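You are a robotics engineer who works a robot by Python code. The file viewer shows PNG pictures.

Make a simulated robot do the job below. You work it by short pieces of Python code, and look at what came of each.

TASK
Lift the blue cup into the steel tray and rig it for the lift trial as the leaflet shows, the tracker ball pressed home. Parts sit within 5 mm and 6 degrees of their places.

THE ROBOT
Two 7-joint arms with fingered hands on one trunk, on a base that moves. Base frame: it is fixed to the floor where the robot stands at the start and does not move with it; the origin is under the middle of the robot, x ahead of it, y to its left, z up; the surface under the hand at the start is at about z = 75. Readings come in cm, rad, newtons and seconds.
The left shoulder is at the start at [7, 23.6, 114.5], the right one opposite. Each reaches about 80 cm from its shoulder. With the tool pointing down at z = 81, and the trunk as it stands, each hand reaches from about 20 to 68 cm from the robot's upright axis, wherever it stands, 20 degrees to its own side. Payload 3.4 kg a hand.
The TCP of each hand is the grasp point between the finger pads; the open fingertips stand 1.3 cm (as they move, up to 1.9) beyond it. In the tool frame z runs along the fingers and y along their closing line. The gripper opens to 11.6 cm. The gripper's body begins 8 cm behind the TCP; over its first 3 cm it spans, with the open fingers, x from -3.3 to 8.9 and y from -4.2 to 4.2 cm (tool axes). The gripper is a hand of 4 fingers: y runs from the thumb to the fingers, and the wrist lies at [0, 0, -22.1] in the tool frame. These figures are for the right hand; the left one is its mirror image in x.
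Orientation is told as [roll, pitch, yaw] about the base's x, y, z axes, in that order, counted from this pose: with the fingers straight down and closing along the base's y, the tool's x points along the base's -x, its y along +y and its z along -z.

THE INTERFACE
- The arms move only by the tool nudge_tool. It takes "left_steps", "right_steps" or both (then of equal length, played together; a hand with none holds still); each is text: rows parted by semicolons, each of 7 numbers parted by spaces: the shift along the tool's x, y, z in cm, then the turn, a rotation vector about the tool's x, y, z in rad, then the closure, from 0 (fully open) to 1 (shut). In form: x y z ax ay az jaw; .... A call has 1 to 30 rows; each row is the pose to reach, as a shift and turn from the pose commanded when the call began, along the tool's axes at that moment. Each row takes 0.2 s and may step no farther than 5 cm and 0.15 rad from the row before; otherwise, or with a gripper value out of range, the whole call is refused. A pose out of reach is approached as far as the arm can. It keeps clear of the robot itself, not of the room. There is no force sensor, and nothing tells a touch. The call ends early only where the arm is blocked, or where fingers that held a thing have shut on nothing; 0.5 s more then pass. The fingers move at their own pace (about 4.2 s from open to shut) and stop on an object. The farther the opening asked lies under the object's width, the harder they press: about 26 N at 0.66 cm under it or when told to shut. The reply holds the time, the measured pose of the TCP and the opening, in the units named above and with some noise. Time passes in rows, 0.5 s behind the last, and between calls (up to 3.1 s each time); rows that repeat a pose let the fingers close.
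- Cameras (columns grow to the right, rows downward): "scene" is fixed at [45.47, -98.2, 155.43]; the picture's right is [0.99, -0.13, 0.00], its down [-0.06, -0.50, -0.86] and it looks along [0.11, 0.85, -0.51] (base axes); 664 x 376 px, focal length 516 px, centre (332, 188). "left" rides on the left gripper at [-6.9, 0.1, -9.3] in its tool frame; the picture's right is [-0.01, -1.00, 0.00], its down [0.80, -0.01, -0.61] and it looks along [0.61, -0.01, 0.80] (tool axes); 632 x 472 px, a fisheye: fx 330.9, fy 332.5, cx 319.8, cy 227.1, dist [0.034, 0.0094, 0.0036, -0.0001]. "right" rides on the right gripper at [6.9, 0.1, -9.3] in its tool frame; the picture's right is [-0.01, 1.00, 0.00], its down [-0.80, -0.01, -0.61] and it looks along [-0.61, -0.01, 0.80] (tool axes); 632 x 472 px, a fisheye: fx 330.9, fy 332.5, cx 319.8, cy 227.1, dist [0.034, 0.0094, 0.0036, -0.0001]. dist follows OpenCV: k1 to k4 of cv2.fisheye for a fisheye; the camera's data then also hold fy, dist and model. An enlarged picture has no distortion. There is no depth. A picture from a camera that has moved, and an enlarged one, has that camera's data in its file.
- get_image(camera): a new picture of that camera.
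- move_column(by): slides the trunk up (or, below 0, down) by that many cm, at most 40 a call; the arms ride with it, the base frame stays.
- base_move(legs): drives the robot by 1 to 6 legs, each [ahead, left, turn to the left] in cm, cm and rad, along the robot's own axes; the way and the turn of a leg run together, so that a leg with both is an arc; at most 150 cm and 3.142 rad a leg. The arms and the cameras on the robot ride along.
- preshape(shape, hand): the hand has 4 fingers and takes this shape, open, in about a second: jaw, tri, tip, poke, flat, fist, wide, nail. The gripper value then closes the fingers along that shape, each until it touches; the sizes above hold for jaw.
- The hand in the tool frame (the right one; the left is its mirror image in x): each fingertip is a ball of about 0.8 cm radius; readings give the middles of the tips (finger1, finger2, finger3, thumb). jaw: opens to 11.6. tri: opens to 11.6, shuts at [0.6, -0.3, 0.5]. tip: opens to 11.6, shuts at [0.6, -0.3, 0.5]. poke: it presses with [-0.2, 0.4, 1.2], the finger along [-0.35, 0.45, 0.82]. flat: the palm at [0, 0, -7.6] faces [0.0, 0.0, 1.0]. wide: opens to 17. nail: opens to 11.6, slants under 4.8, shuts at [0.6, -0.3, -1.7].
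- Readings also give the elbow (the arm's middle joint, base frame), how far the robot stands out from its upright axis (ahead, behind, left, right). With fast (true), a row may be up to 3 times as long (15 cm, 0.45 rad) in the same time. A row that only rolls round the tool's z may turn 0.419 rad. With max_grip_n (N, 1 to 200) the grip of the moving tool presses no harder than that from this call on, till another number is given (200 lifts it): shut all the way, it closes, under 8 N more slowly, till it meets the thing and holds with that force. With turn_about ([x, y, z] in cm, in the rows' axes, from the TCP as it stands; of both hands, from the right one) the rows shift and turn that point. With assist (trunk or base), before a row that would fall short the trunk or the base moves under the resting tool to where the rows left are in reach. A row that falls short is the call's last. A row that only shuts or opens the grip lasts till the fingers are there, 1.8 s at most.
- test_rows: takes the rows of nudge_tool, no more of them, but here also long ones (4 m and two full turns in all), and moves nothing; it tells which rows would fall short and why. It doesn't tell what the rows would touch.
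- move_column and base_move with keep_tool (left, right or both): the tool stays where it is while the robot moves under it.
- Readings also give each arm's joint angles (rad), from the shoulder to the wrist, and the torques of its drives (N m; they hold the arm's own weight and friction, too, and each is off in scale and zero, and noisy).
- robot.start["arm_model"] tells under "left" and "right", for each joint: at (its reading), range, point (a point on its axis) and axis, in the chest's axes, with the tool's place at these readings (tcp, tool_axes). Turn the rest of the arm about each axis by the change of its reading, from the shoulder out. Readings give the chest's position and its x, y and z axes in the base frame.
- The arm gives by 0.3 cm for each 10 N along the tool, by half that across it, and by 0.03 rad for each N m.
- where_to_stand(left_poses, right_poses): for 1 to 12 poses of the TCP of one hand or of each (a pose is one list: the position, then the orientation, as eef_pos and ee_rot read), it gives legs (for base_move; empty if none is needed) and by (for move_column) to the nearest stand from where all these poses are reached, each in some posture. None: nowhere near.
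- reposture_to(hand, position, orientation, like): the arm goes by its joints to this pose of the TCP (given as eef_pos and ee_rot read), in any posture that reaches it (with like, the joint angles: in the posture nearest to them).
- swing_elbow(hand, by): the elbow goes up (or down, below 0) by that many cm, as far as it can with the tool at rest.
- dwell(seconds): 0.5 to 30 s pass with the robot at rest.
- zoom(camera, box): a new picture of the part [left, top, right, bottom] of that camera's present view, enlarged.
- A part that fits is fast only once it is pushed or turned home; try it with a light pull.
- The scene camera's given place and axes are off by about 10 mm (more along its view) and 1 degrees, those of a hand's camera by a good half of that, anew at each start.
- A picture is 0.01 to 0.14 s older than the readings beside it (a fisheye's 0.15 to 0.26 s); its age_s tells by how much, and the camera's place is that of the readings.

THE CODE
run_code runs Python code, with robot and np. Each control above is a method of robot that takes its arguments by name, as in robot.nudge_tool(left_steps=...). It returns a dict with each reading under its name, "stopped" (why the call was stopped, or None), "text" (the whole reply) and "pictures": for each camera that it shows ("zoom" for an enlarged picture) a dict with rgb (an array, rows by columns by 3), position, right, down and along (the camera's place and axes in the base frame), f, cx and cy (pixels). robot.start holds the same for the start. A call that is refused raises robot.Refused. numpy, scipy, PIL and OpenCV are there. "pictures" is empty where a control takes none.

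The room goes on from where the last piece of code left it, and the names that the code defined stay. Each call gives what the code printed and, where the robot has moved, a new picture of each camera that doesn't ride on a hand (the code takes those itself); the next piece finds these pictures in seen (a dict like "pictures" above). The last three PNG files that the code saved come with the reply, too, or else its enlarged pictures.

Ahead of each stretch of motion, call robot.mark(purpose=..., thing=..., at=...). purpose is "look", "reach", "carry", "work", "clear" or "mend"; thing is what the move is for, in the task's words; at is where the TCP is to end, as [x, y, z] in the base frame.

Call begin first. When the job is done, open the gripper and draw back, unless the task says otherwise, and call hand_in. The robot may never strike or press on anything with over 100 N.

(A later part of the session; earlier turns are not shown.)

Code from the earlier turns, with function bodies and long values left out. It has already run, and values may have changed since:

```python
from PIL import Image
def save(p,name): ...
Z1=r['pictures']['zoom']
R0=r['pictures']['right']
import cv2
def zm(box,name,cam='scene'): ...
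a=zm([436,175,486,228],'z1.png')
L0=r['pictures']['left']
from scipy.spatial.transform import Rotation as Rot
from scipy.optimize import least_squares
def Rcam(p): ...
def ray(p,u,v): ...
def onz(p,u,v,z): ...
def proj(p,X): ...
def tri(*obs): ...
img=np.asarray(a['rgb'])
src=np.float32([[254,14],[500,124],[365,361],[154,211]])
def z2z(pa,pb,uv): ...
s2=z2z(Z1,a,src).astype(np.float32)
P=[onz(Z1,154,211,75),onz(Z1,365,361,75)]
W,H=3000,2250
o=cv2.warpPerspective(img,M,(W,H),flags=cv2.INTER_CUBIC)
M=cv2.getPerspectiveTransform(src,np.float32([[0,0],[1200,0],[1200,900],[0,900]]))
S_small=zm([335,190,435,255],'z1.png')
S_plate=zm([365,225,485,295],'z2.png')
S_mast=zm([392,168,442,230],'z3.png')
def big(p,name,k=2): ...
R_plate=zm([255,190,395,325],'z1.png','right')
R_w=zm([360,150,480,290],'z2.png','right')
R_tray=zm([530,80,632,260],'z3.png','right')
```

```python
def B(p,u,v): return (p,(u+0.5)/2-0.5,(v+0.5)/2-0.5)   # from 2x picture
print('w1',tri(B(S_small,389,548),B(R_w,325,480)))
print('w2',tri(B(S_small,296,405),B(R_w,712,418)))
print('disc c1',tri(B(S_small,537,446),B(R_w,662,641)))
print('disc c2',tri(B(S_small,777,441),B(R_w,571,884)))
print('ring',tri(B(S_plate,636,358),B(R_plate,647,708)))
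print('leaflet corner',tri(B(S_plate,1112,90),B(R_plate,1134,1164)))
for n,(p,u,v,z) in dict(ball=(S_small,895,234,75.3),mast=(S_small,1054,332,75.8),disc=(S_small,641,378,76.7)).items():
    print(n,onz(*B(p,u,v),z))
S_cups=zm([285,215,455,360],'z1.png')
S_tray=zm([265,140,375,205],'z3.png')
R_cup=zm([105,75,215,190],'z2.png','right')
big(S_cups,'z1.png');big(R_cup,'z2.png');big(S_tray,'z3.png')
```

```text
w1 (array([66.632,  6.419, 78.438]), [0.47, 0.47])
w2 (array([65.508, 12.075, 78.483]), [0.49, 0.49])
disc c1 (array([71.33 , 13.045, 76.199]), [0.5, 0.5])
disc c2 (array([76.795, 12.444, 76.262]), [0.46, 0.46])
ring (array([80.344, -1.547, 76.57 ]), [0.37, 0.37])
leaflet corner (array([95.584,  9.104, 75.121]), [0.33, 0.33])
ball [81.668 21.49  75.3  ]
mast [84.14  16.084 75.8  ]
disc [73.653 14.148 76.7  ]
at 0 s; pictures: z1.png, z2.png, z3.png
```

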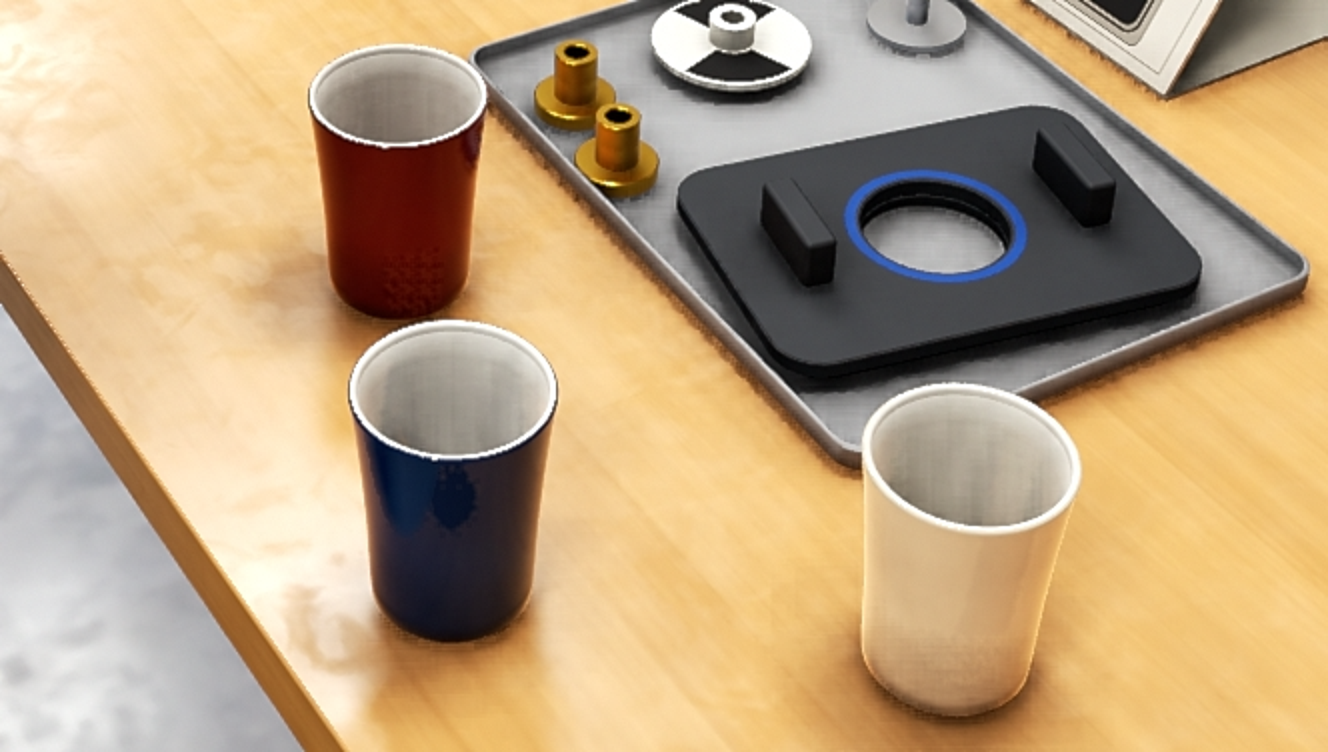

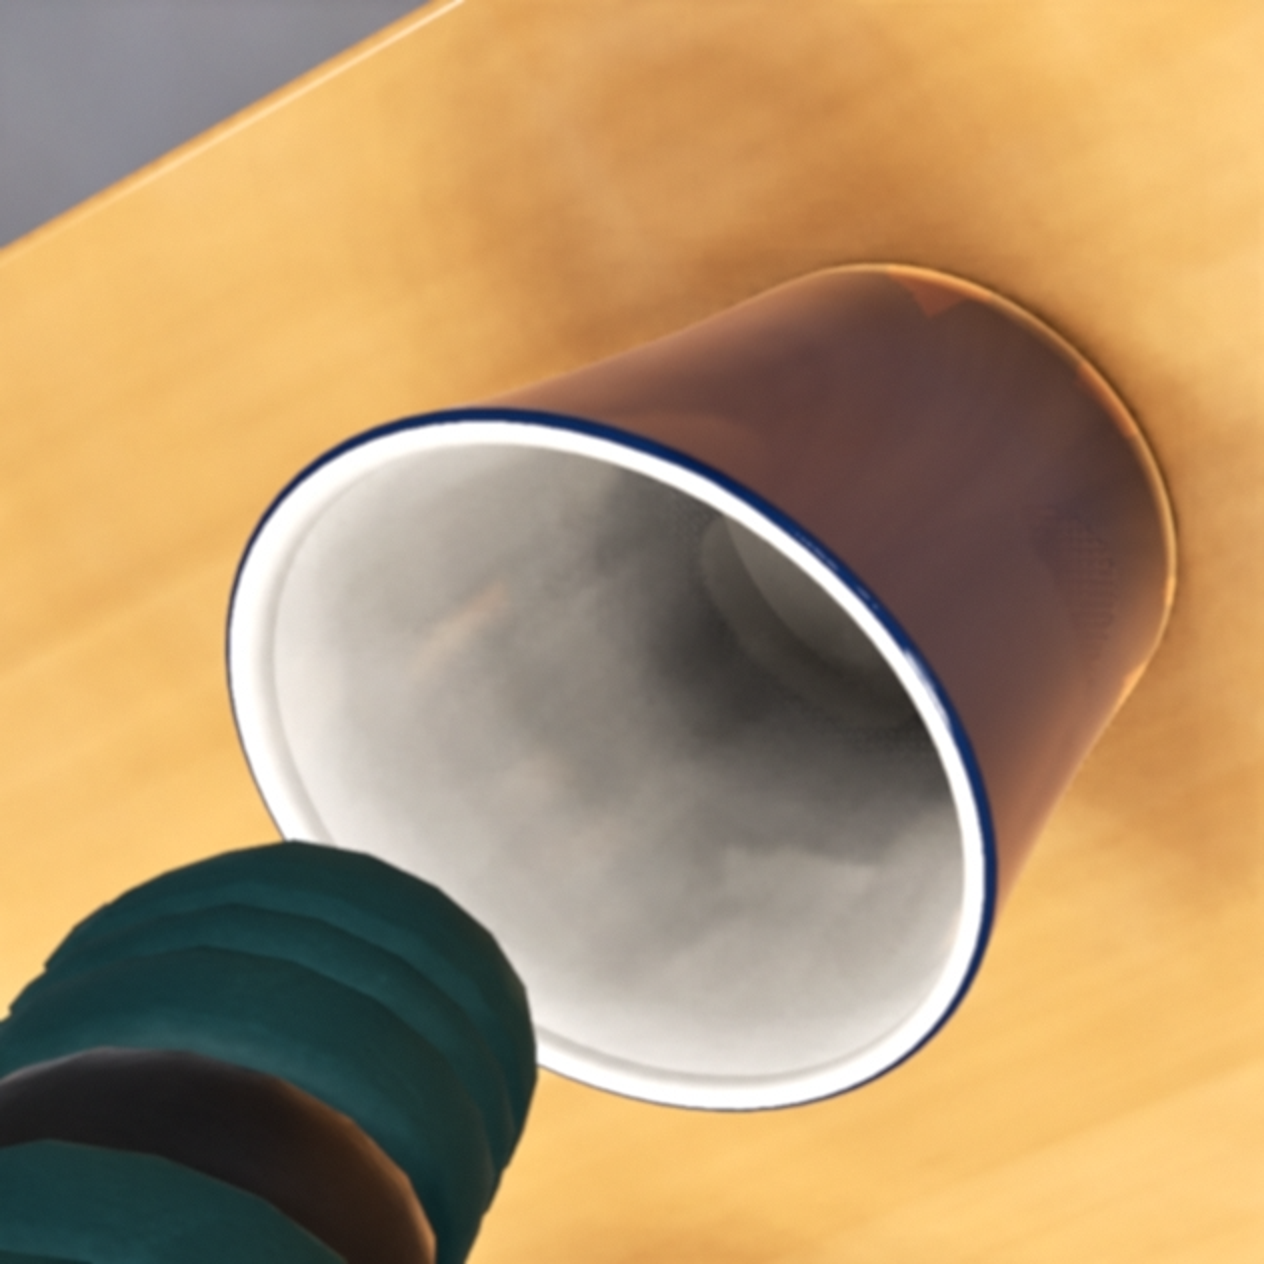

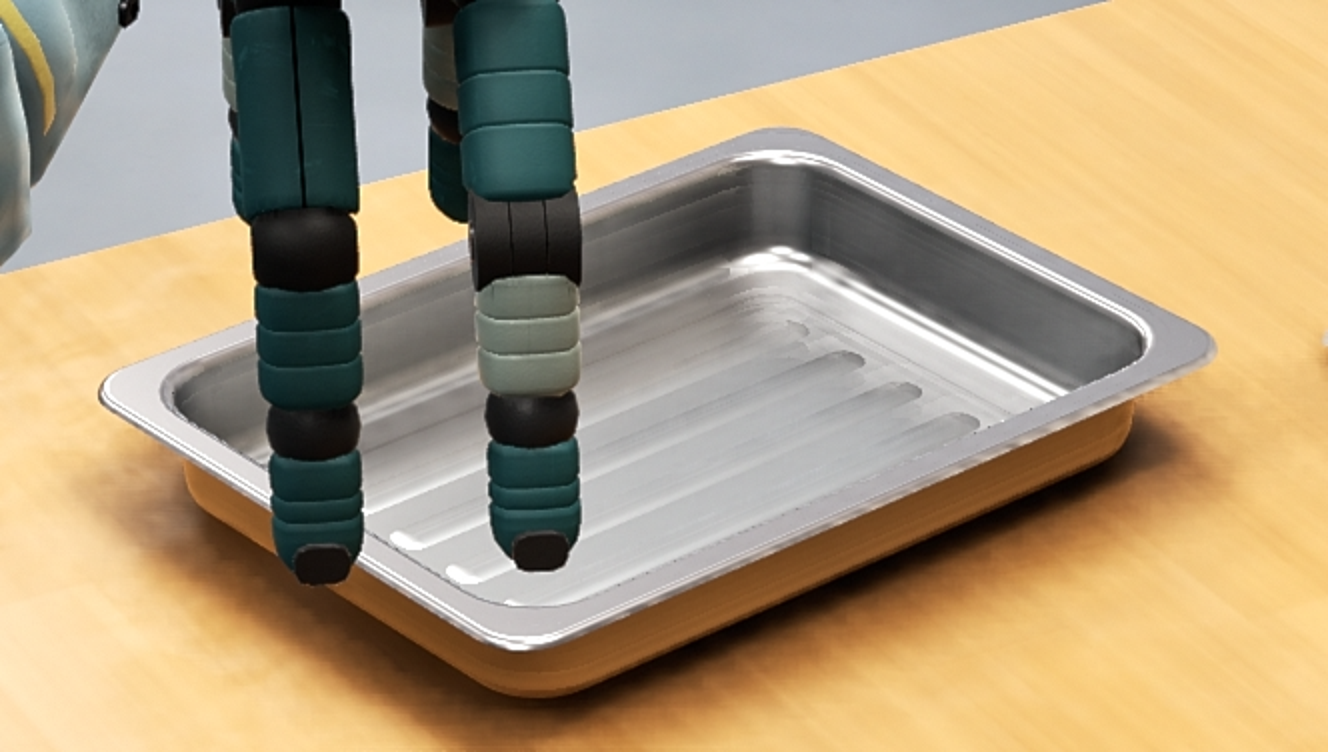

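```python
print('blue rim',tri(B(S_cups,453,388),B(R_cup,612,760)))
print('red rim',tri(B(S_cups,397,95),(R0,348,134)))
def P(p,u,v,z): return onz(*B(p,u,v),z)
zc=86
print('rim d',np.linalg.norm(P(S_cups,349,390,zc)-P(S_cups,558,390,zc)), 'base d',np.linalg.norm(P(S_cups,371,585,75.7)-P(S_cups,533,585,75.7)), P(S_cups,452,585,75.7))
print('white',P(S_cups,971,457,zc))
print('table edge',P(S_cups,0,252,75),P(S_cups,345,752,75), onz(L0,217,214,75),onz(L0,500,113,75),onz(L0,100,30,75))
print('tray corner near',tri(B(S_tray,520,648),B(R_tray,368,470)))
print('tray corner far right',tri(B(S_tray,1216,348),B(R_tray,440,1152)))
zt=79
for uv in [(100,392),(520,650),(1216,348),(780,128)]: print(P(S_tray,*uv,zt))
print('plate')
for uv in [(160,240),(820,112),(920,135),(1180,420),(1130,485),(430,643),(300,595),(105,300)]: print(P(S_plate,*uv,76.6))
print('lugs')
print(tri(B(S_plate,372,402),B(R_plate,415,490)),tri(B(S_plate,282,272),B(R_plate,724,445)),tri(B(S_plate,428,388),B(R_plate,432,552)))
print(tri(B(S_plate,958,280),B(R_plate,578,1052)),tri(B(S_plate,848,160),B(R_plate,840,1020)),tri(B(S_plate,1008,268),B(R_plate,592,1100)))
print('ring d',np.linalg.norm(P(S_plate,447,345,76.6)-P(S_plate,825,378,76.6)),np.linalg.norm(P(S_plate,480,348,76.6)-P(S_plate,791,375,76.6)))
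def hgt(p,u,v,xy):
    o,d=ray(*B(p,u,v)); t=np.dot(np.array(xy)-o[:2],d[:2])/np.dot(d[:2],d[:2]); return o+t*d
def wid(p,px,X): return px/2/p['f']*np.dot(np.array(X)-p['position'],p['along'])
print('mast top',hgt(S_mast,738,117,[84.14,16.08]),hgt(S_mast,734,160,[84.14,16.08]),'d',wid(S_mast,51,[84,16,80]),wid(S_mast,34,[84,16,88]),'base',wid(S_mast,234,[84,16,76]))
print('ball',hgt(S_small,901,165,[81.67,21.49]),wid(S_small,97,[81.7,21.5,77]),wid(S_small,73,[81.7,21.5,76]))
print('w',wid(S_small,100,[66.6,6.4,78]),wid(S_small,60,[66.6,6.4,78]),wid(S_small,190,[66.6,6.4,76]))
print('disc',wid(S_small,358,[73.6,14,76.7]),wid(S_small,105,[73.6,14,78]),wid(S_small,56,[73.6,14,78]),hgt(S_small,644,327,[73.65,14.15]))
```

```text
blue rim (array([ 55.063, -19.603,  84.959]), [0.13, 0.13])
red rim (array([55.125,  0.193, 84.978]), [0.33, 0.33])
rim d 7.982090815117881 base d 6.504147510218767 [ 54.714 -20.917  75.7  ]
white [ 73.355 -26.99   86.   ]
table edge [36.16  3.58 75.  ] [ 49.751 -28.172  75.   ] [19.253 48.395 75.   ] [33.033 16.092 75.   ] [42.326 58.261 75.   ]
tray corner near (array([55.14 , 29.414, 77.719]), [0.63, 0.63])
tray corner far right (array([74.582, 40.74 , 78.876]), [0.46, 0.46])
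[44.544 41.003 79.   ]
[54.411 26.596 79.   ]
[74.199 39.661 79.   ]
[64.262 54.202 79.   ]
plate
[70.149  3.711 76.6  ]
[87.016  6.696 76.6  ]
[89.114  5.479 76.6  ]
[91.433 -5.692 76.6  ]
[89.53 -7.72 76.6 ]
[ 72.974 -10.841  76.6  ]
[70.584 -8.986 76.6  ]
[68.43   1.635 76.6  ]
lugs
(array([73.152, -5.307, 78.99 ]), [0.36, 0.36]) (array([72.268, -0.418, 78.943]), [0.39, 0.39]) (array([74.435, -5.08 , 79.054]), [0.34, 0.34])
(array([87.111, -2.816, 79.004]), [0.25, 0.25]) (array([86.147,  2.044, 78.97 ]), [0.32, 0.32]) (array([88.369, -2.575, 79.081]), [0.29, 0.29])
ring d 8.481388606893226 6.9781565394084435
mast top [84.182 16.066 88.789] [84.191 16.063 87.717] d 1.1404941141260976 0.738256815642458 base 5.308811037509976
ball [81.671 21.49  77.307] 2.371097052277519 1.7906444467686338
w 2.1925100404966695 1.315506024298002 4.198098137487869
disc 8.323452372904047 2.4296230923056323 1.2957989825630039 [73.652 14.15  78.126]
at 0 s; pictures: none, as the robot has not moved
```

```python
S0=robot.get_image(camera='scene')['pictures']['scene']; big(S0,'z1.png')
Lb=zm([330,90,560,360],'z2.png','left')
AM=robot.start['arm_model']
def fk(q,side='right'):
    m=AM[side]; R=np.eye(3); t=np.zeros(3); pts=[]
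    for i in range(7):
        p=np.array(m['point'][i]);ax=np.array(m['axis'][i]);ax=ax/np.linalg.norm(ax)
        pts.append(R@p+t)
        Ri=Rot.from_rotvec(ax*(q[i]-m['at'][i])).as_matrix()
        t=R@(p-Ri@p)+t; R=R@Ri
    return R@np.array(m['tcp'])+t, R@np.array(m['tool_axes']).T, np.array(pts)
q0=np.array(AM['right']['at'])
for e in [0.035,0.2,0.4,0.6,0.8,1.0,1.5,2,2.5]:
    q=q0.copy();q[3]=e;_,_,pts=fk(q);print(e,np.linalg.norm(pts[5]-pts[1]))
for uv in [(362,165),(385,226),(514,125),(510,160)]: print('base',onz(L0,*uv,20),onz(L0,*uv,10))
for uv in [(408,190),(470,190),(402,215)]: print('col',onz(L0,*uv,20),onz(L0,*uv,30))
print('leg',onz(S0,228,352,0))
```

```text
0.035 57.78554028250963
0.2 57.97861029221895
0.4 57.685364322494806
0.6 56.817309275965776
0.8 55.383191768168665
1.0 53.397472509801794
1.5 46.164752689257284
2 36.08172163997865
2.5 23.80018573595357
base [-1.622 22.902 20.   ] [-6.625 21.418 10.   ]
base [-24.087  13.261  20.   ] [-31.654  10.677  10.   ]
base [ 14.371 -23.255  20.   ] [ 11.193 -30.007  10.   ]
base [  2.59  -25.458  20.   ] [ -1.932 -32.461  10.   ]
col [-9.903  7.573 20.   ] [-3.955 10.807 30.   ]
col [ -9.176 -13.823  20.   ] [-3.311 -8.148 30.   ]
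col [-19.51    8.069  20.   ] [-12.465  11.246  30.   ]
leg [23.388 44.858  0.   ]
at 0 s; pictures: z1.png, z2.png
```

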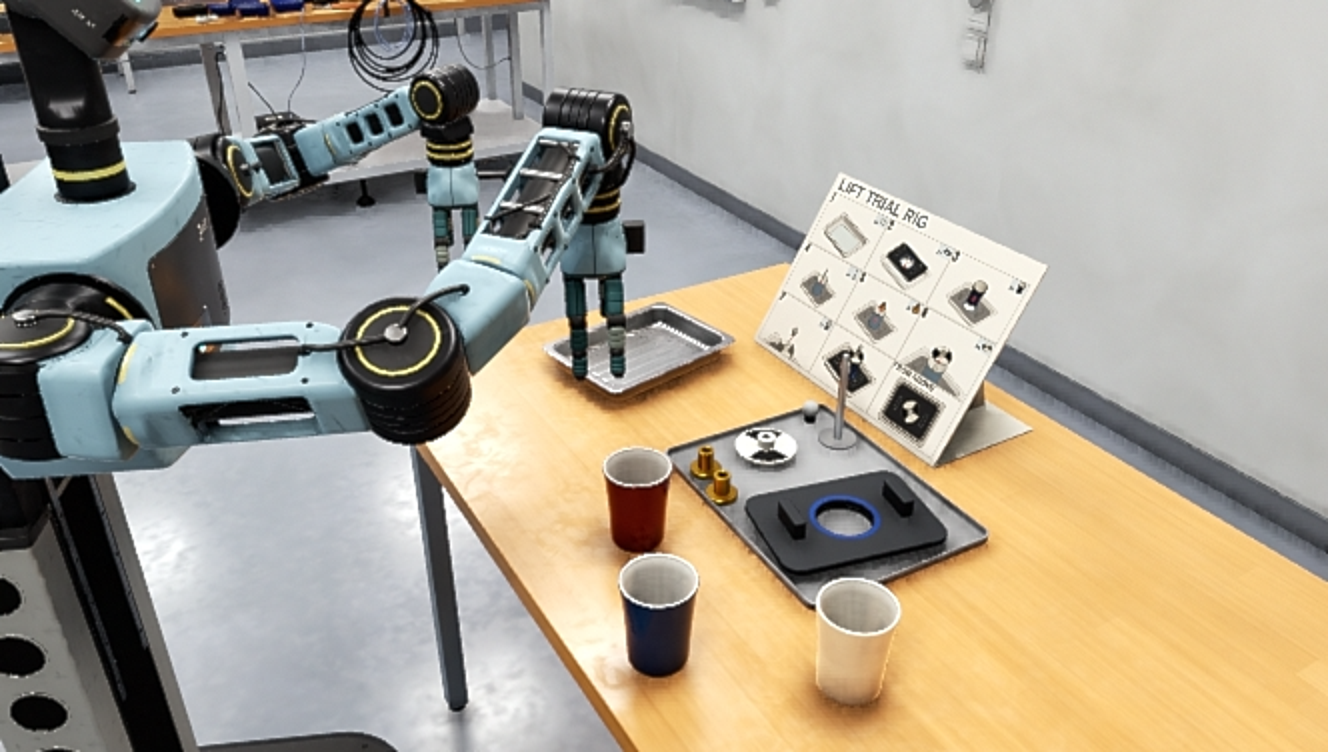

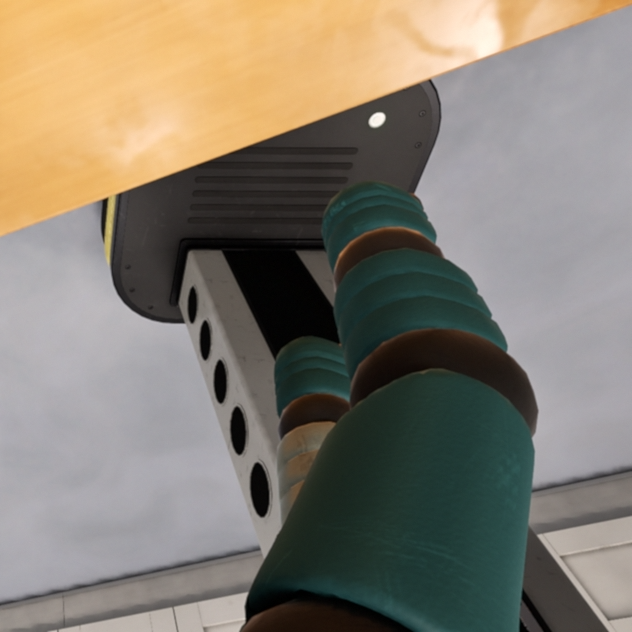

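```python
R00=np.diag([-1.,1,-1])
def Rt(rpy): return Rot.from_euler('xyz',rpy).as_matrix()@R00
def rpy_of(R): return Rot.from_matrix(R@R00.T).as_euler('xyz')
def Ryaw(d): return Rt([0,0,np.radians(d)])
def ik(pos,R,stand,q0,side='left',elb=None):
    x,y,h,cz=stand; Rb=Rot.from_euler('z',h).as_matrix()
    pc=Rb.T@(np.array(pos)-[x,y,cz]); Rc=Rb.T@R
    rg=np.array(AM[side]['range']); mid=rg.mean(1); hw=(rg[:,1]-rg[:,0])/2
    def f(q):
        p,Rq,pts=fk(q,side)
        return np.r_[(p-pc),30*Rot.from_matrix(Rq@Rc.T).as_rotvec(),0.15*((q-mid)/hw)**4]
    s=least_squares(f,np.clip(q0,rg[:,0]+1e-3,rg[:,1]-1e-3),bounds=(rg[:,0],rg[:,1]),max_nfev=60)
    return s.x,np.linalg.norm(s.fun[:6]),Rb@fk(s.x,side)[2][3]+[x,y,cz]
poses=dict(plate=([80.3,-1.5,77],-80),tray=([59.7,42,77],-57),cup=([55,-19.6,82.5],-150),cuphi=([55,-19.6,96],-150),mast=([84.5,17,87],-170),masthi=([59.7,42,100],-170),w=([66,9,78],-170),ball=([82,22.5,77.8],-170),top=([59.7,42,90],-170))
ql=np.array(AM['left']['at'])
for st in [(28,-14,0,114.5),(29,-14,0,120),(30,-16,0.0,114.5)]:
    print(st)
    for n,(p,yw) in poses.items():
        q,e,el=ik(p,Ryaw(yw),st,np.array([0.9,0.8,-0.5,1.4,1.3,-1.5,0]))
        print(' ',n,np.round(q,2),round(e,2),np.round(el))
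print(robot.where_to_stand(left_poses=[list(p)+[0,0,np.radians(y)] for p,y in poses.values()])['text'])
```

```text
(28, -14, 0, 114.5)
  plate [ 1.13  0.46 -1.4   1.31  1.2  -1.44  1.01] 0.0 [ 58.  19. 104.]
  tray [ 0.52  1.71 -1.14  1.63  1.69 -0.96  0.48] 0.0 [ 35.  37. 116.]
  cup [ 1.46  0.1  -1.81  1.97  1.37 -1.38  0.85] 0.0 [ 62.   9. 111.]
  cuphi [ 1.9   0.12 -1.67  2.02  1.85 -1.37  0.81] 0.0 [ 61.  10. 123.]
  mast [ 1.43  0.79 -1.52  1.22  1.5  -1.49 -0.97] 0.0 [ 56.  27. 112.]
  masthi [ 0.62  2.04 -0.73  1.74  1.94 -1.46 -1.55] 0.0 [ 30.  35. 125.]
  w [ 0.99  1.09 -1.4   2.07  1.17 -1.39 -0.4 ] 0.0 [ 48.  32. 107.]
  ball [ 1.16  0.87 -1.4   1.18  1.38 -1.34 -1.09] 0.0 [ 53.  29. 107.]
  top [ 0.73  1.92 -1.03  1.77  1.78 -1.26 -1.51] 0.0 [ 31.  36. 121.]
(29, -14, 0, 120)
  plate [ 1.    0.42 -1.37  1.23  1.1  -1.37  0.98] 0.0 [ 58.  18. 107.]
  tray [ 0.27  1.62 -1.02  1.54  1.66 -0.83  0.48] 0.0 [ 37.  37. 119.]
  cup [ 1.24  0.11 -1.83  1.91  1.16 -1.41  0.83] 0.0 [ 61.  10. 110.]
  cuphi [ 1.75  0.09 -1.74  2.05  1.66 -1.35  0.89] 0.0 [ 63.   9. 124.]
  mast [ 1.29  0.79 -1.48  1.22  1.43 -1.41 -0.96] 0.0 [ 56.  27. 115.]
  masthi [-0.78  1.19  1.07  1.8   1.36 -1.88 -1.52] 0.0 [ 31.  36. 113.]
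  w [ 0.71  1.03 -1.25  1.99  1.   -1.35 -0.44] 0.0 [ 47.  32. 108.]
  ball [ 0.99  0.82 -1.28  1.11  1.29 -1.28 -1.12] 0.0 [ 54.  28. 110.]
  top [ 0.76  1.87 -1.21  1.76  1.72 -1.13 -1.5 ] 0.0 [ 33.  36. 125.]
(30, -16, 0.0, 114.5)
  plate [ 1.12  0.57 -1.42  1.45  1.21 -1.43  1.05] 0.01 [ 59.  20. 104.]
  tray [ 0.58  1.76 -1.25  1.6   1.74 -0.92  0.4 ] 0.0 [ 36.  35. 117.]
  cup [ 1.47  0.15 -1.84  2.09  1.35 -1.38  0.92] 0.0 [ 64.   9. 111.]
  cuphi [ 1.92  0.17 -1.67  2.14  1.85 -1.36  0.87] 0.0 [ 63.   9. 124.]
  mast [ 1.44  0.9  -1.55  1.33  1.52 -1.47 -0.96] 0.0 [ 56.  27. 112.]
  masthi [ 0.71  2.07 -0.84  1.71  1.93 -1.47 -1.63] 0.0 [ 31.  33. 124.]
  w [ 0.98  1.2  -1.42  2.15  1.17 -1.35 -0.42] 0.0 [ 47.  32. 108.]
  ball [ 1.18  0.97 -1.45  1.27  1.42 -1.31 -1.1 ] 0.0 [ 53.  28. 108.]
  top [ 0.83  1.96 -1.15  1.74  1.79 -1.26 -1.59] 0.0 [ 32.  34. 121.]
legs: [[30.0, 0.0, 0.0], [0.0, 0.0, -0.262]]
by: 0.0
at 0 s; pictures: scene
```

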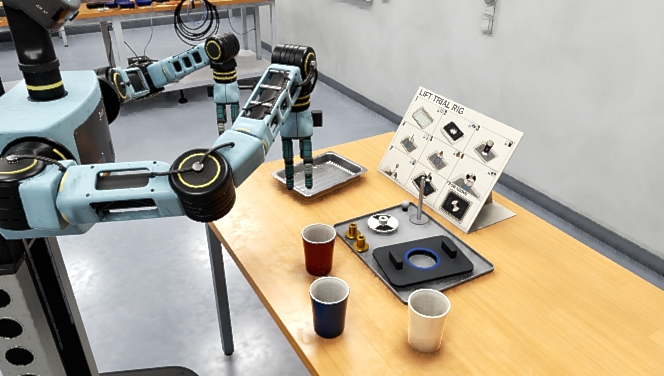

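```python
from scipy.spatial.transform import Slerp
CMD={'left':[np.array(robot.start['left_eef_pos'],float),Ryaw(0),0.0],'right':[np.array(robot.start['right_eef_pos'],float),Ryaw(0),0.0]}
LOG=[]
def rounded(pts,rad):
    pts=[np.array(p,float) for p in pts]; out=[pts[0]]
    for i in range(1,len(pts)-1):
        a,b,c=pts[i-1],pts[i],pts[i+1]; la,lc=np.linalg.norm(b-a),np.linalg.norm(c-b)
        r=min(rad,la*(0.5 if i>1 else 0.8),lc*(0.5 if i<len(pts)-2 else 0.8))
        p0=b+(a-b)/la*r; p2=b+(c-b)/lc*r
        for t in np.linspace(0,1,12): out.append((1-t)**2*p0+2*t*(1-t)*b+t*t*p2)
    out.append(pts[-1]); return np.array(out)
def ease(n,ramp=0.3):
    t=(np.arange(n*20)+0.5)/(n*20); v=np.minimum(1,np.minimum(t,1-t)/ramp); v=np.sin(v*np.pi/2)
    s=np.cumsum(v); return (s/s[-1])[19::20]
def plan(side,wps,R=None,jaw=None,step=3.0,rad=5,n=None,rwin=(0,1),jwin=(0,1),rstep=0.11):
    p0,Ra,j0=CMD[side]; R=Ra if R is None else R; jaw=j0 if jaw is None else jaw
    pl=rounded([p0]+list(wps),rad); d=np.r_[0,np.cumsum(np.linalg.norm(np.diff(pl,axis=0),axis=1))]
    ang=Rot.from_matrix(R@Ra.T).magnitude()
    if n is None: n=int(min(30,max(2,np.ceil(1.28*d[-1]/step),np.ceil(1.28*ang/rstep/(rwin[1]-rwin[0])))))
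    rv=Rot.from_matrix(R@Ra.T).as_rotvec(); out=[]
    for k,s in enumerate(ease(n)):
        p=np.array([np.interp(s*d[-1],d,pl[:,i]) for i in range(3)])
        sr=np.clip((s-rwin[0])/(rwin[1]-rwin[0]),0,1); sj=np.clip(((k+1)/n-jwin[0])/(jwin[1]-jwin[0]),0,1)
        out.append((p,Rot.from_rotvec(rv*sr).as_matrix()@Ra,j0+(jaw-j0)*sj))
    return out
def rows(side,ps):
    p0,Ra,_=CMD[side]
    return '; '.join(' '.join('%.4f'%v for v in np.r_[Ra.T@(p-p0),Rot.from_matrix(Ra.T@R).as_rotvec(),np.clip(j,0,1)]) for p,R,j in ps)
def brief(r,side='left'):
    print('t',r['time_s'],'stopped',r['stopped'],'pos',r[side+'_eef_pos'],'rot',r[side+'_ee_rot'],'w',r[side+'_grip_width'])
    print('   cmd',CMD[side][0],rpy_of(CMD[side][1]),'q',r[side+'_joint angles'],'tq',r[side+'_joint torques'],'elb',r[side+'_elbow'],'chest',r['chest position'])
def go(left=None,right=None,**kw):
    global LAST
    args={}
    if left: args['left_steps']=rows('left',left)
    if right: args['right_steps']=rows('right',right)
    r=robot.nudge_tool(**args,**kw); LAST=r
    for s,ps in (('left',left),('right',right)):
        if ps: CMD[s]=[ps[-1][0].copy(),ps[-1][1].copy(),ps[-1][2]]; brief(r,s)
    LOG.append((CMD['left'][0].copy(),CMD['left'][1].copy(),{k:v for k,v in r.items() if k!='pictures'}))
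    if r['stopped']: print(r['text'])
    return r
def test(left=None,right=None):
    args={}
    if left: args['left_steps']=rows('left',left)
    if right: args['right_steps']=rows('right',right)
    print(robot.test_rows(**args)['text'])
pr=plan('right',[[42,-38,101],[16,-54,92]],Ryaw(-60),n=20,rad=20)
pl=plan('left',[[43,28,99]],Ryaw(-70),n=20)
test(pl,pr)
```

```text
every row is in reach
left fingertips at the last pose, as now bent (base frame): [[49.7, 28.5, 98.5], [48.4, 32.0, 98.5], [36.0, 27.5, 98.5], [37.3, 23.9, 98.5]]
right fingertips at the last pose, as now bent (base frame): [[20.7, -49.2, 91.5], [22.7, -52.5, 91.5], [11.2, -59.1, 91.5], [9.3, -55.8, 91.5]]
at 0 s; pictures: scene
```

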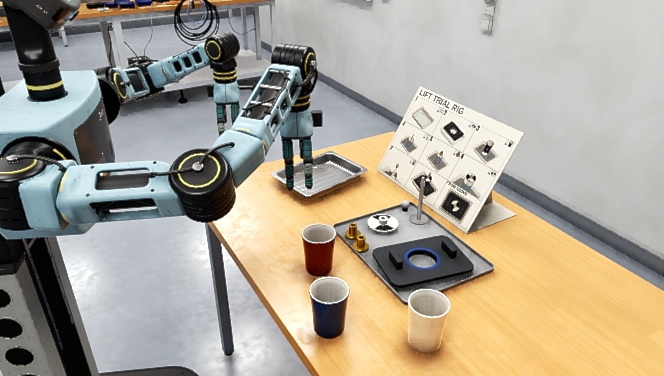

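```python
robot.mark(purpose='reach',thing='black plate (step up to the table, idle right arm to the side)',at=[70,18,99])
r=go(pl,pr)
L1=robot.get_image(camera='left')['pictures']['left']; save(L1,'l.png')
print(r['text'])
```

```text
t 5.3 stopped None pos [42.7, 28.0, 99.03] rot [-0.002, 0.001, -1.222] w 11.62
   cmd [43. 28. 99.] [ 0.     0.    -1.222] q [1.239, 1.114, -0.976, 1.977, 1.552, -1.899, 1.168] tq [12.71, 2.41, 6.13, 0.57, 0.02, -0.06, 0.01] elb [21.24, 46.74, 111.38] chest [0.08, -0.1, 114.6]
t 5.3 stopped None pos [16.01, -54.28, 92.0] rot [-0.002, -0.004, -1.047] w 11.58
   cmd [ 16. -54.  92.] [ 0.     0.    -1.047] q [1.553, 2.463, -1.585, 2.185, 1.564, -1.541, -0.803] tq [-3.45, 0.89, 5.65, 0.35, 0.08, -0.1, 0.03] elb [-12.43, -42.96, 115.0] chest [0.08, -0.1, 114.6]
time_s: 5.3
left_eef_pos: [42.7, 28.0, 99.03]
left_ee_rot: [-0.002, 0.001, -1.222]
left_grip_width: 11.62
left_shape: jaw
left_fingertips: [[-1.89, 6.6, 0.54], [1.89, 6.59, 0.44], [1.81, -6.58, 0.54], [-1.91, -6.53, 0.52]]
left_joint angles: [1.239, 1.114, -0.976, 1.977, 1.552, -1.899, 1.168]
left_joint torques: [12.71, 2.41, 6.13, 0.57, 0.02, -0.06, 0.01]
left_elbow: [21.24, 46.74, 111.38]
right_eef_pos: [16.01, -54.28, 92.0]
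right_ee_rot: [-0.002, -0.004, -1.047]
right_grip_width: 11.58
right_shape: jaw
right_fingertips: [[1.9, 6.54, 0.52], [-1.94, 6.59, 0.52], [-1.93, -6.6, 0.54], [1.89, -6.64, 0.46]]
right_joint angles: [1.553, 2.463, -1.585, 2.185, 1.564, -1.541, -0.803]
right_joint torques: [-3.45, 0.89, 5.65, 0.35, 0.08, -0.1, 0.03]
right_elbow: [-12.43, -42.96, 115.0]
left joints allow a turn about the tool's z of: [4.014, -1.745]
right joints allow a turn about the tool's z of: [3.665, -2.094]
trunk travel left (down, up): [-65.2, 28.8]
robot x, y, heading: [0.11, 0.29, 0.0]
stands out: [50.8, 26.3, 54.4, 60.3]
chest position: [0.08, -0.1, 114.6]
chest axes: [[1.0, 0.0, -0.001], [0.0, 1.0, 0.0004], [0.001, -0.0004, 1.0]]
at 5 s; pictures: scene, l.png
```

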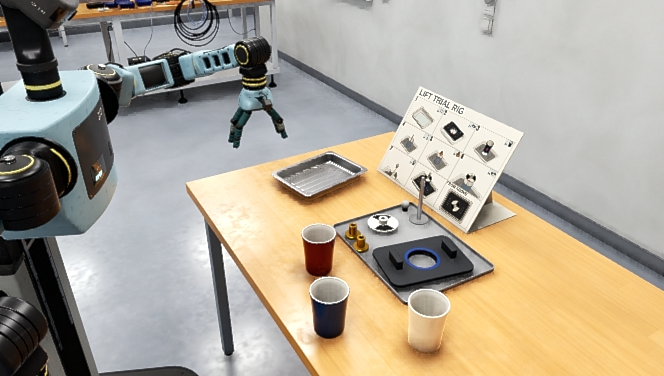

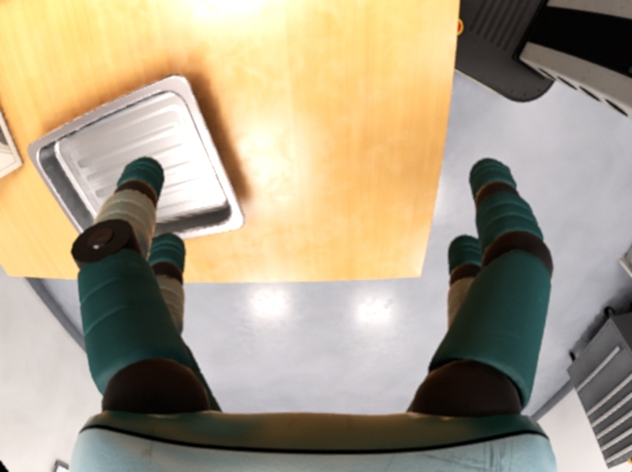

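```python
L1_tray=zm([20,65,255,260],'z1.png','left')
S_tray=zm([265,140,375,205],'z3.png')
S_cup=zm([295,270,365,342],'z3.png')
S_red=zm([285,215,352,280],'z3.png')
r=robot.base_move(legs=[[27,-10,0]]); LAST=r
print(r['text'])
L2=robot.get_image(camera='left')['pictures']['left']; save(L2,'l.png')
print({k:v for k,v in L1.items() if k in('position','along')},{k:v for k,v in L2.items() if k in('position','along')})
```

```text
time_s: 7.8
left_eef_pos: [70.16, 17.9, 98.99]
left_ee_rot: [-0.002, 0.002, -1.224]
left_grip_width: 11.62
left_shape: jaw
left_fingertips: [[-1.89, 6.6, 0.54], [1.89, 6.59, 0.44], [1.81, -6.58, 0.54], [-1.91, -6.53, 0.52]]
left_joint angles: [1.239, 1.114, -0.976, 1.977, 1.552, -1.901, 1.168]
left_joint torques: [12.73, 1.85, 6.28, 0.53, -0.01, -0.07, 0.01]
left_elbow: [48.26, 36.93, 111.62]
right_eef_pos: [43.25, -64.34, 91.88]
right_ee_rot: [-0.004, -0.002, -1.048]
right_grip_width: 11.58
right_shape: jaw
right_fingertips: [[1.9, 6.54, 0.52], [-1.94, 6.59, 0.52], [-1.93, -6.6, 0.54], [1.89, -6.64, 0.46]]
right_joint angles: [1.553, 2.463, -1.583, 2.183, 1.566, -1.541, -0.806]
right_joint torques: [-3.22, 0.78, 5.6, 0.36, 0.01, -0.03, -0.02]
right_elbow: [14.65, -53.1, 115.22]
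trunk travel left (down, up): [-65.3, 28.7]
robot x, y, heading: [27.52, -10.02, 0.0]
stands out: [50.9, 26.3, 54.4, 60.4]
chest position: [27.51, -10.06, 114.65]
chest axes: [[1.0, -0.0016, -0.0018], [0.0016, 1.0, 0.0008], [0.0018, -0.0008, 1.0]]
{'position': array([ 45.3 ,  21.48, 108.29]), 'along': array([-0.215,  0.569, -0.794])} {'position': array([ 72.6 ,  11.45, 108.23]), 'along': array([-0.215,  0.569, -0.793])}
at 8 s; pictures: scene, z1.png, z3.png, l.png
```

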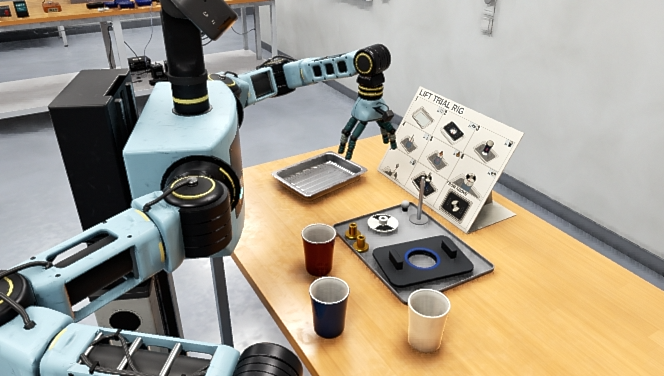

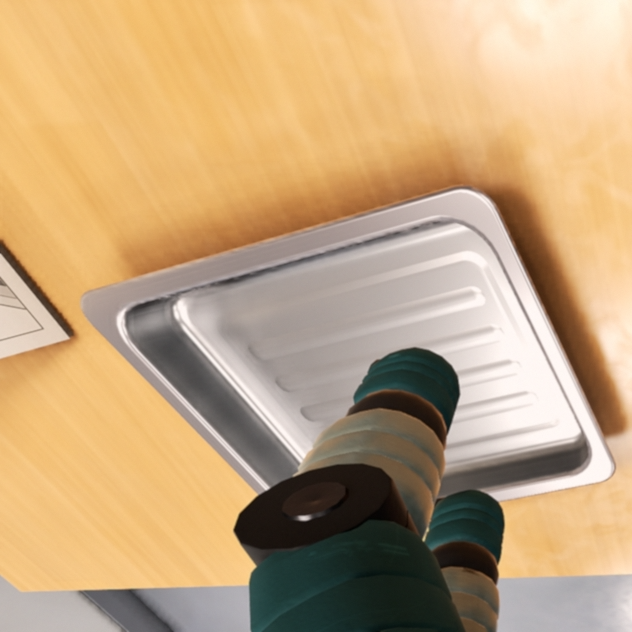

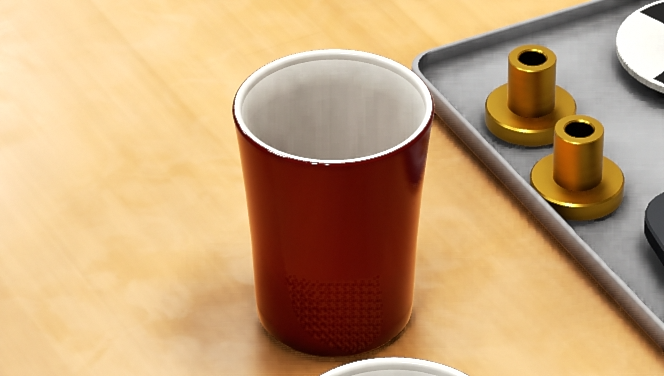

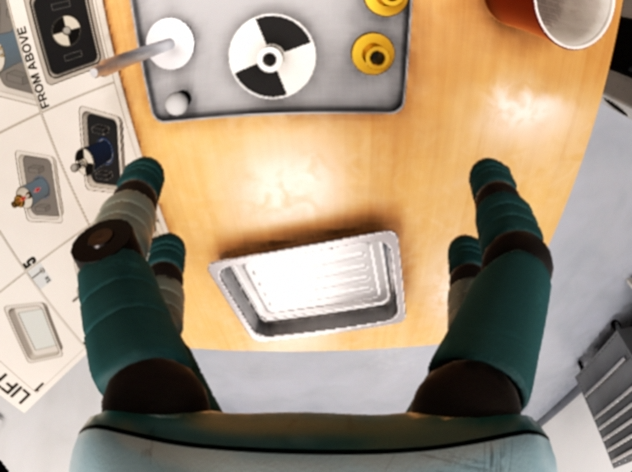

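```python
CMD['left'][0]=np.array([70.12,17.92,99.0]); CMD['right'][0]=np.array([43.3,-64.3,91.95])
L2_tray=zm([200,215,415,350],'z1.png','left')
L2_disc=zm([220,0,410,115],'z2.png','left')
L2_mast=zm([80,5,215,130],'z3.png','left')
L2_red=zm([480,0,625,70],'z4.png','left')
L2_leaf=zm([0,0,130,240],'z4.png','left')
big(L2_tray,'z1.png');big(L2_disc,'z2.png');big(L2_mast,'z3.png')
for p in (L2,L2_tray,L2_disc): print(p['position'],p['along'],p['right'])
```

```text
[ 72.6   11.45 108.23] [-0.215  0.569 -0.793] [-0.936 -0.351  0.002]
[ 72.6   11.45 108.23] [-0.215  0.569 -0.793] [-0.936 -0.351  0.002]
[ 72.6   11.45 108.23] [-0.215  0.569 -0.793] [-0.936 -0.351  0.002]
at 8 s; pictures: z1.png, z2.png, z3.png
```

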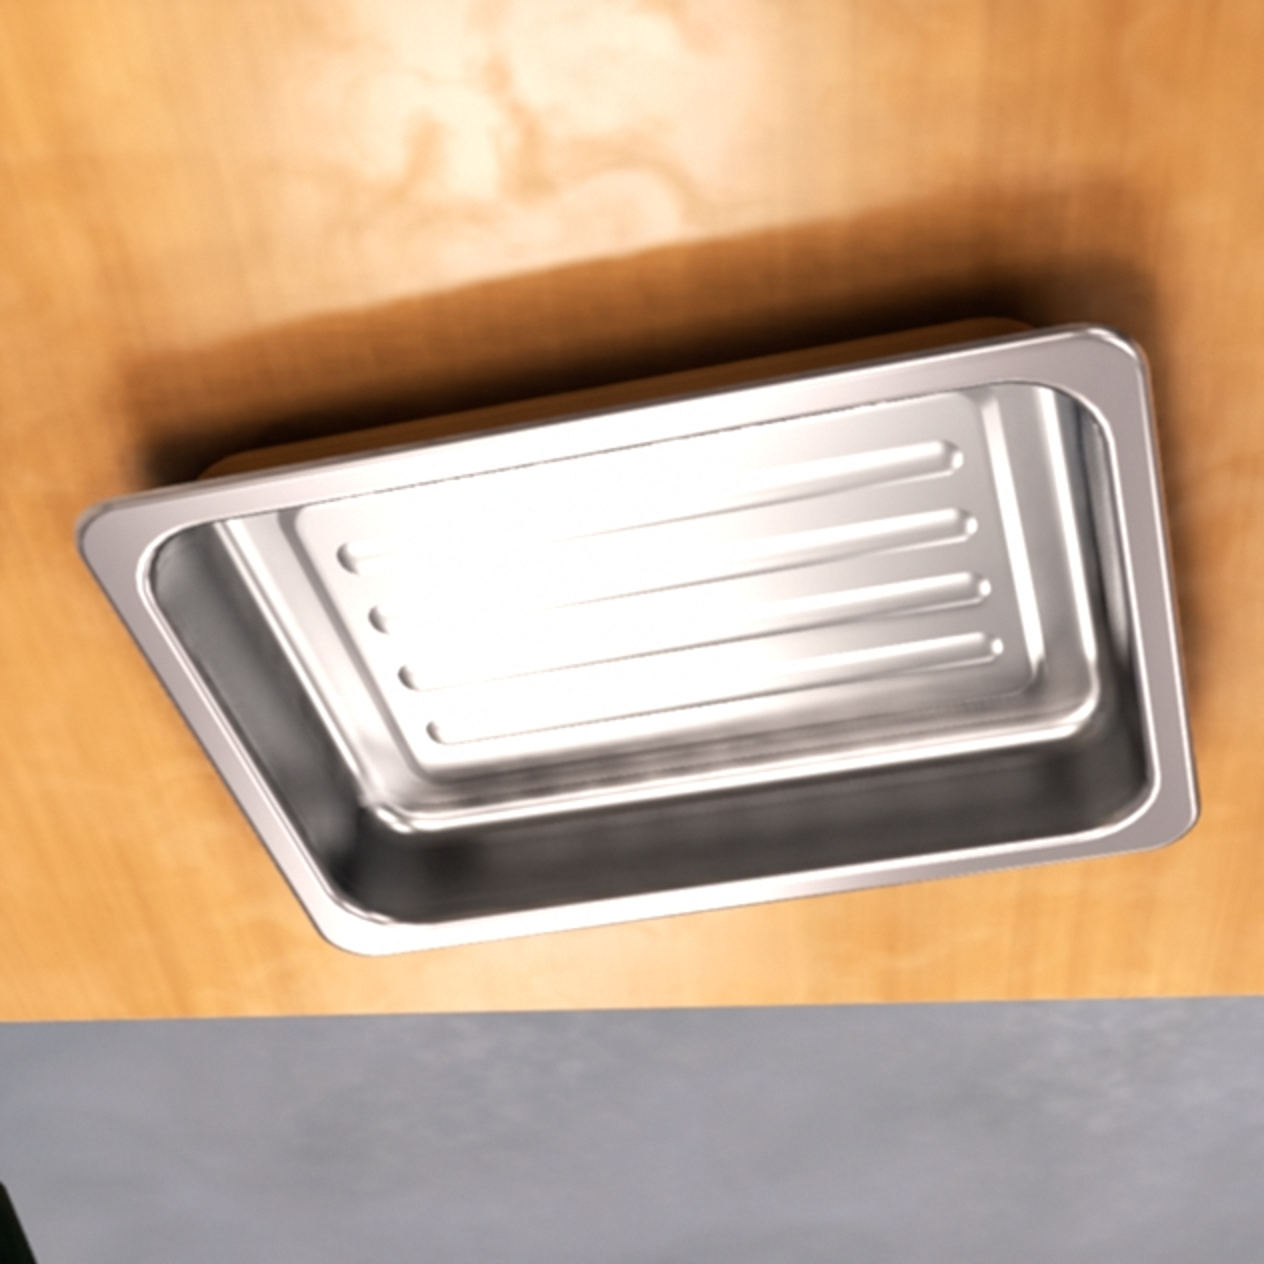

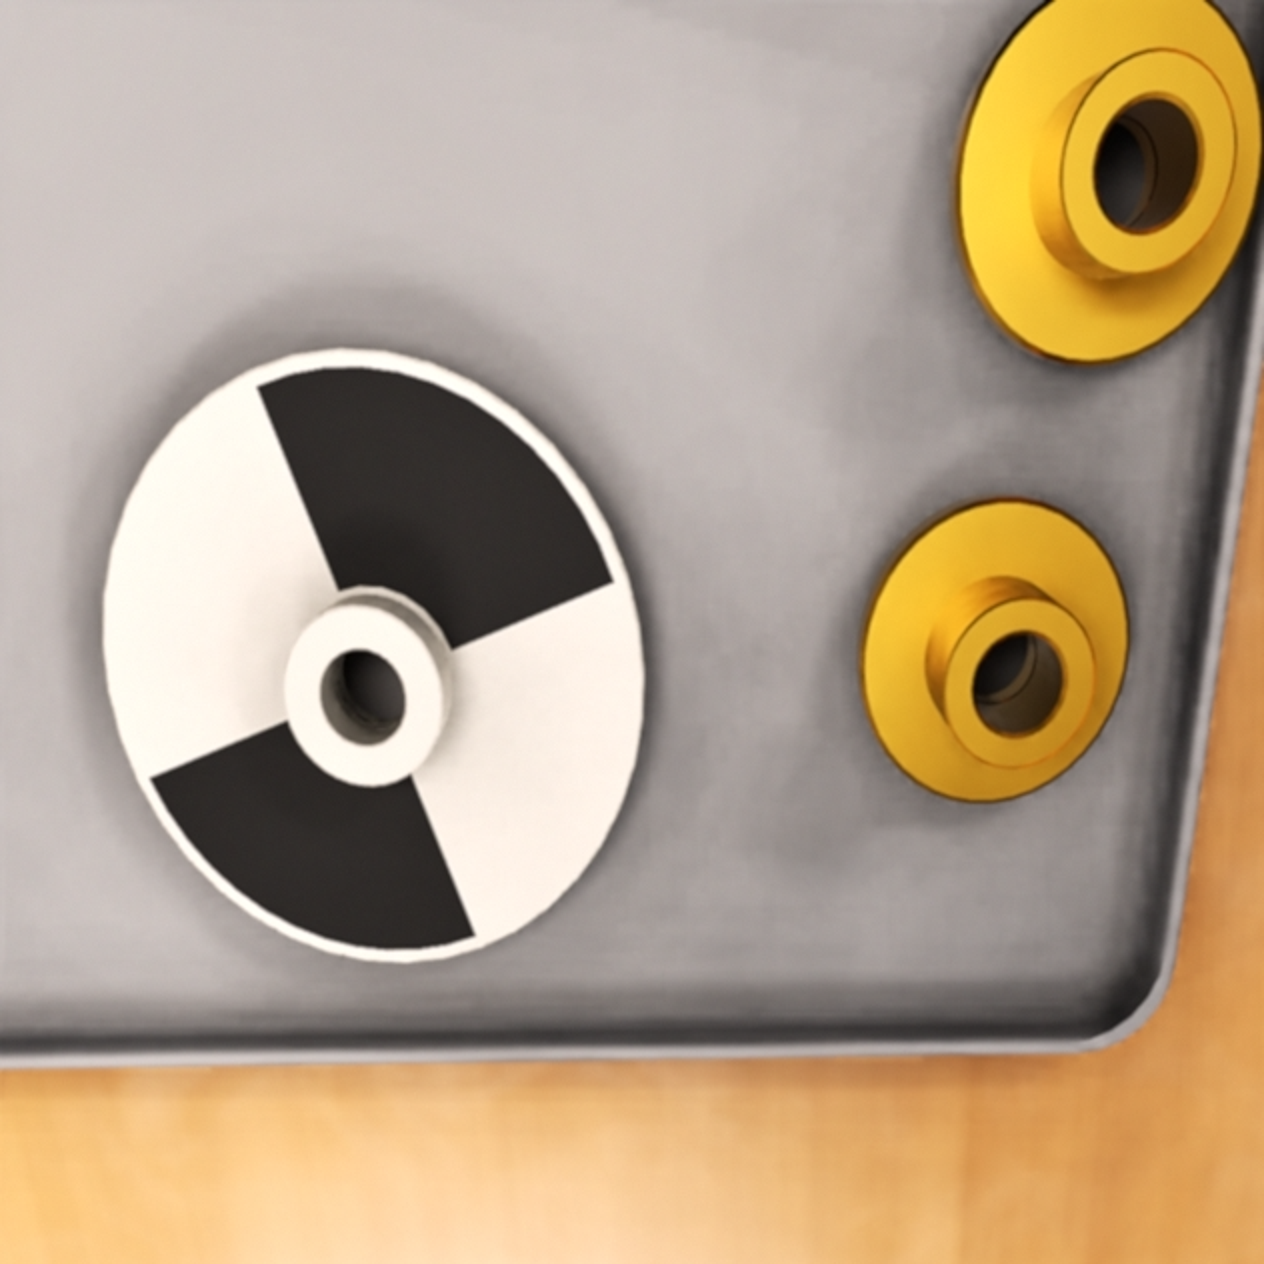

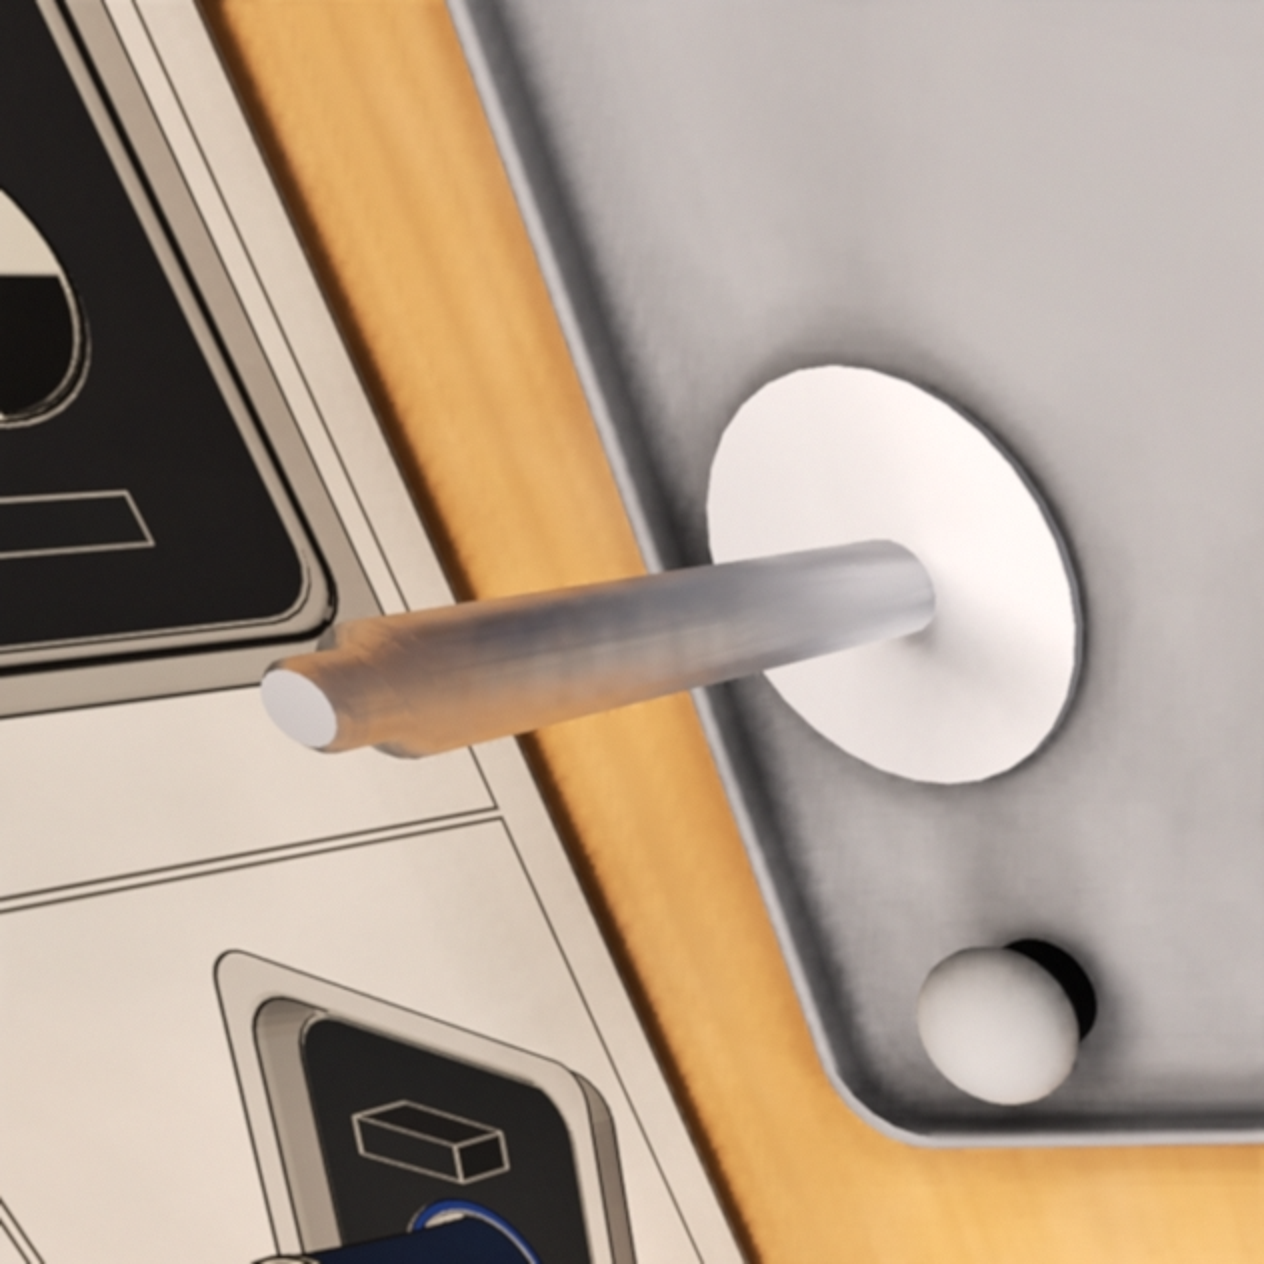

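```python
robot.mark(purpose='reach',thing='black plate',at=[80.3,-1.5,76.7])
r=robot.preshape(shape='wide',hand='left'); print(r['left_fingertips'],r['left_grip_width'],r['left_eef_pos'],r['left_ee_rot'])
r=go(plan('left',[[80.3,-1.5,95],[80.3,-1.5,86]],Ryaw(-79.7),rad=8))
L3=robot.get_image(camera='left')['pictures']['left']; save(L3,'l.png')
print(L3['position'],L3['along'])
```

```text
[[-1.92, 9.14, -1.16], [1.9, 9.15, -1.2], [1.9, -9.14, -1.09], [-1.94, -9.37, -1.31]] 16.71 [70.06, 18.04, 99.0] [-0.002, 0.001, -1.224]
t 11.7 stopped None pos [80.33, -1.45, 86.18] rot [0.002, 0.004, -1.392] w 16.8
   cmd [80.3 -1.5 86. ] [ 0.     0.    -1.391] q [1.29, 0.389, -1.358, 1.351, 1.292, -1.614, 1.108] tq [17.31, 0.6, 6.02, 2.18, -0.06, 0.04, -0.07] elb [59.98, 21.39, 107.92] chest [27.52, -10.24, 114.73]
[81.59 -8.15 95.43] [-0.113  0.601 -0.792]
at 12 s; pictures: scene, l.png
```

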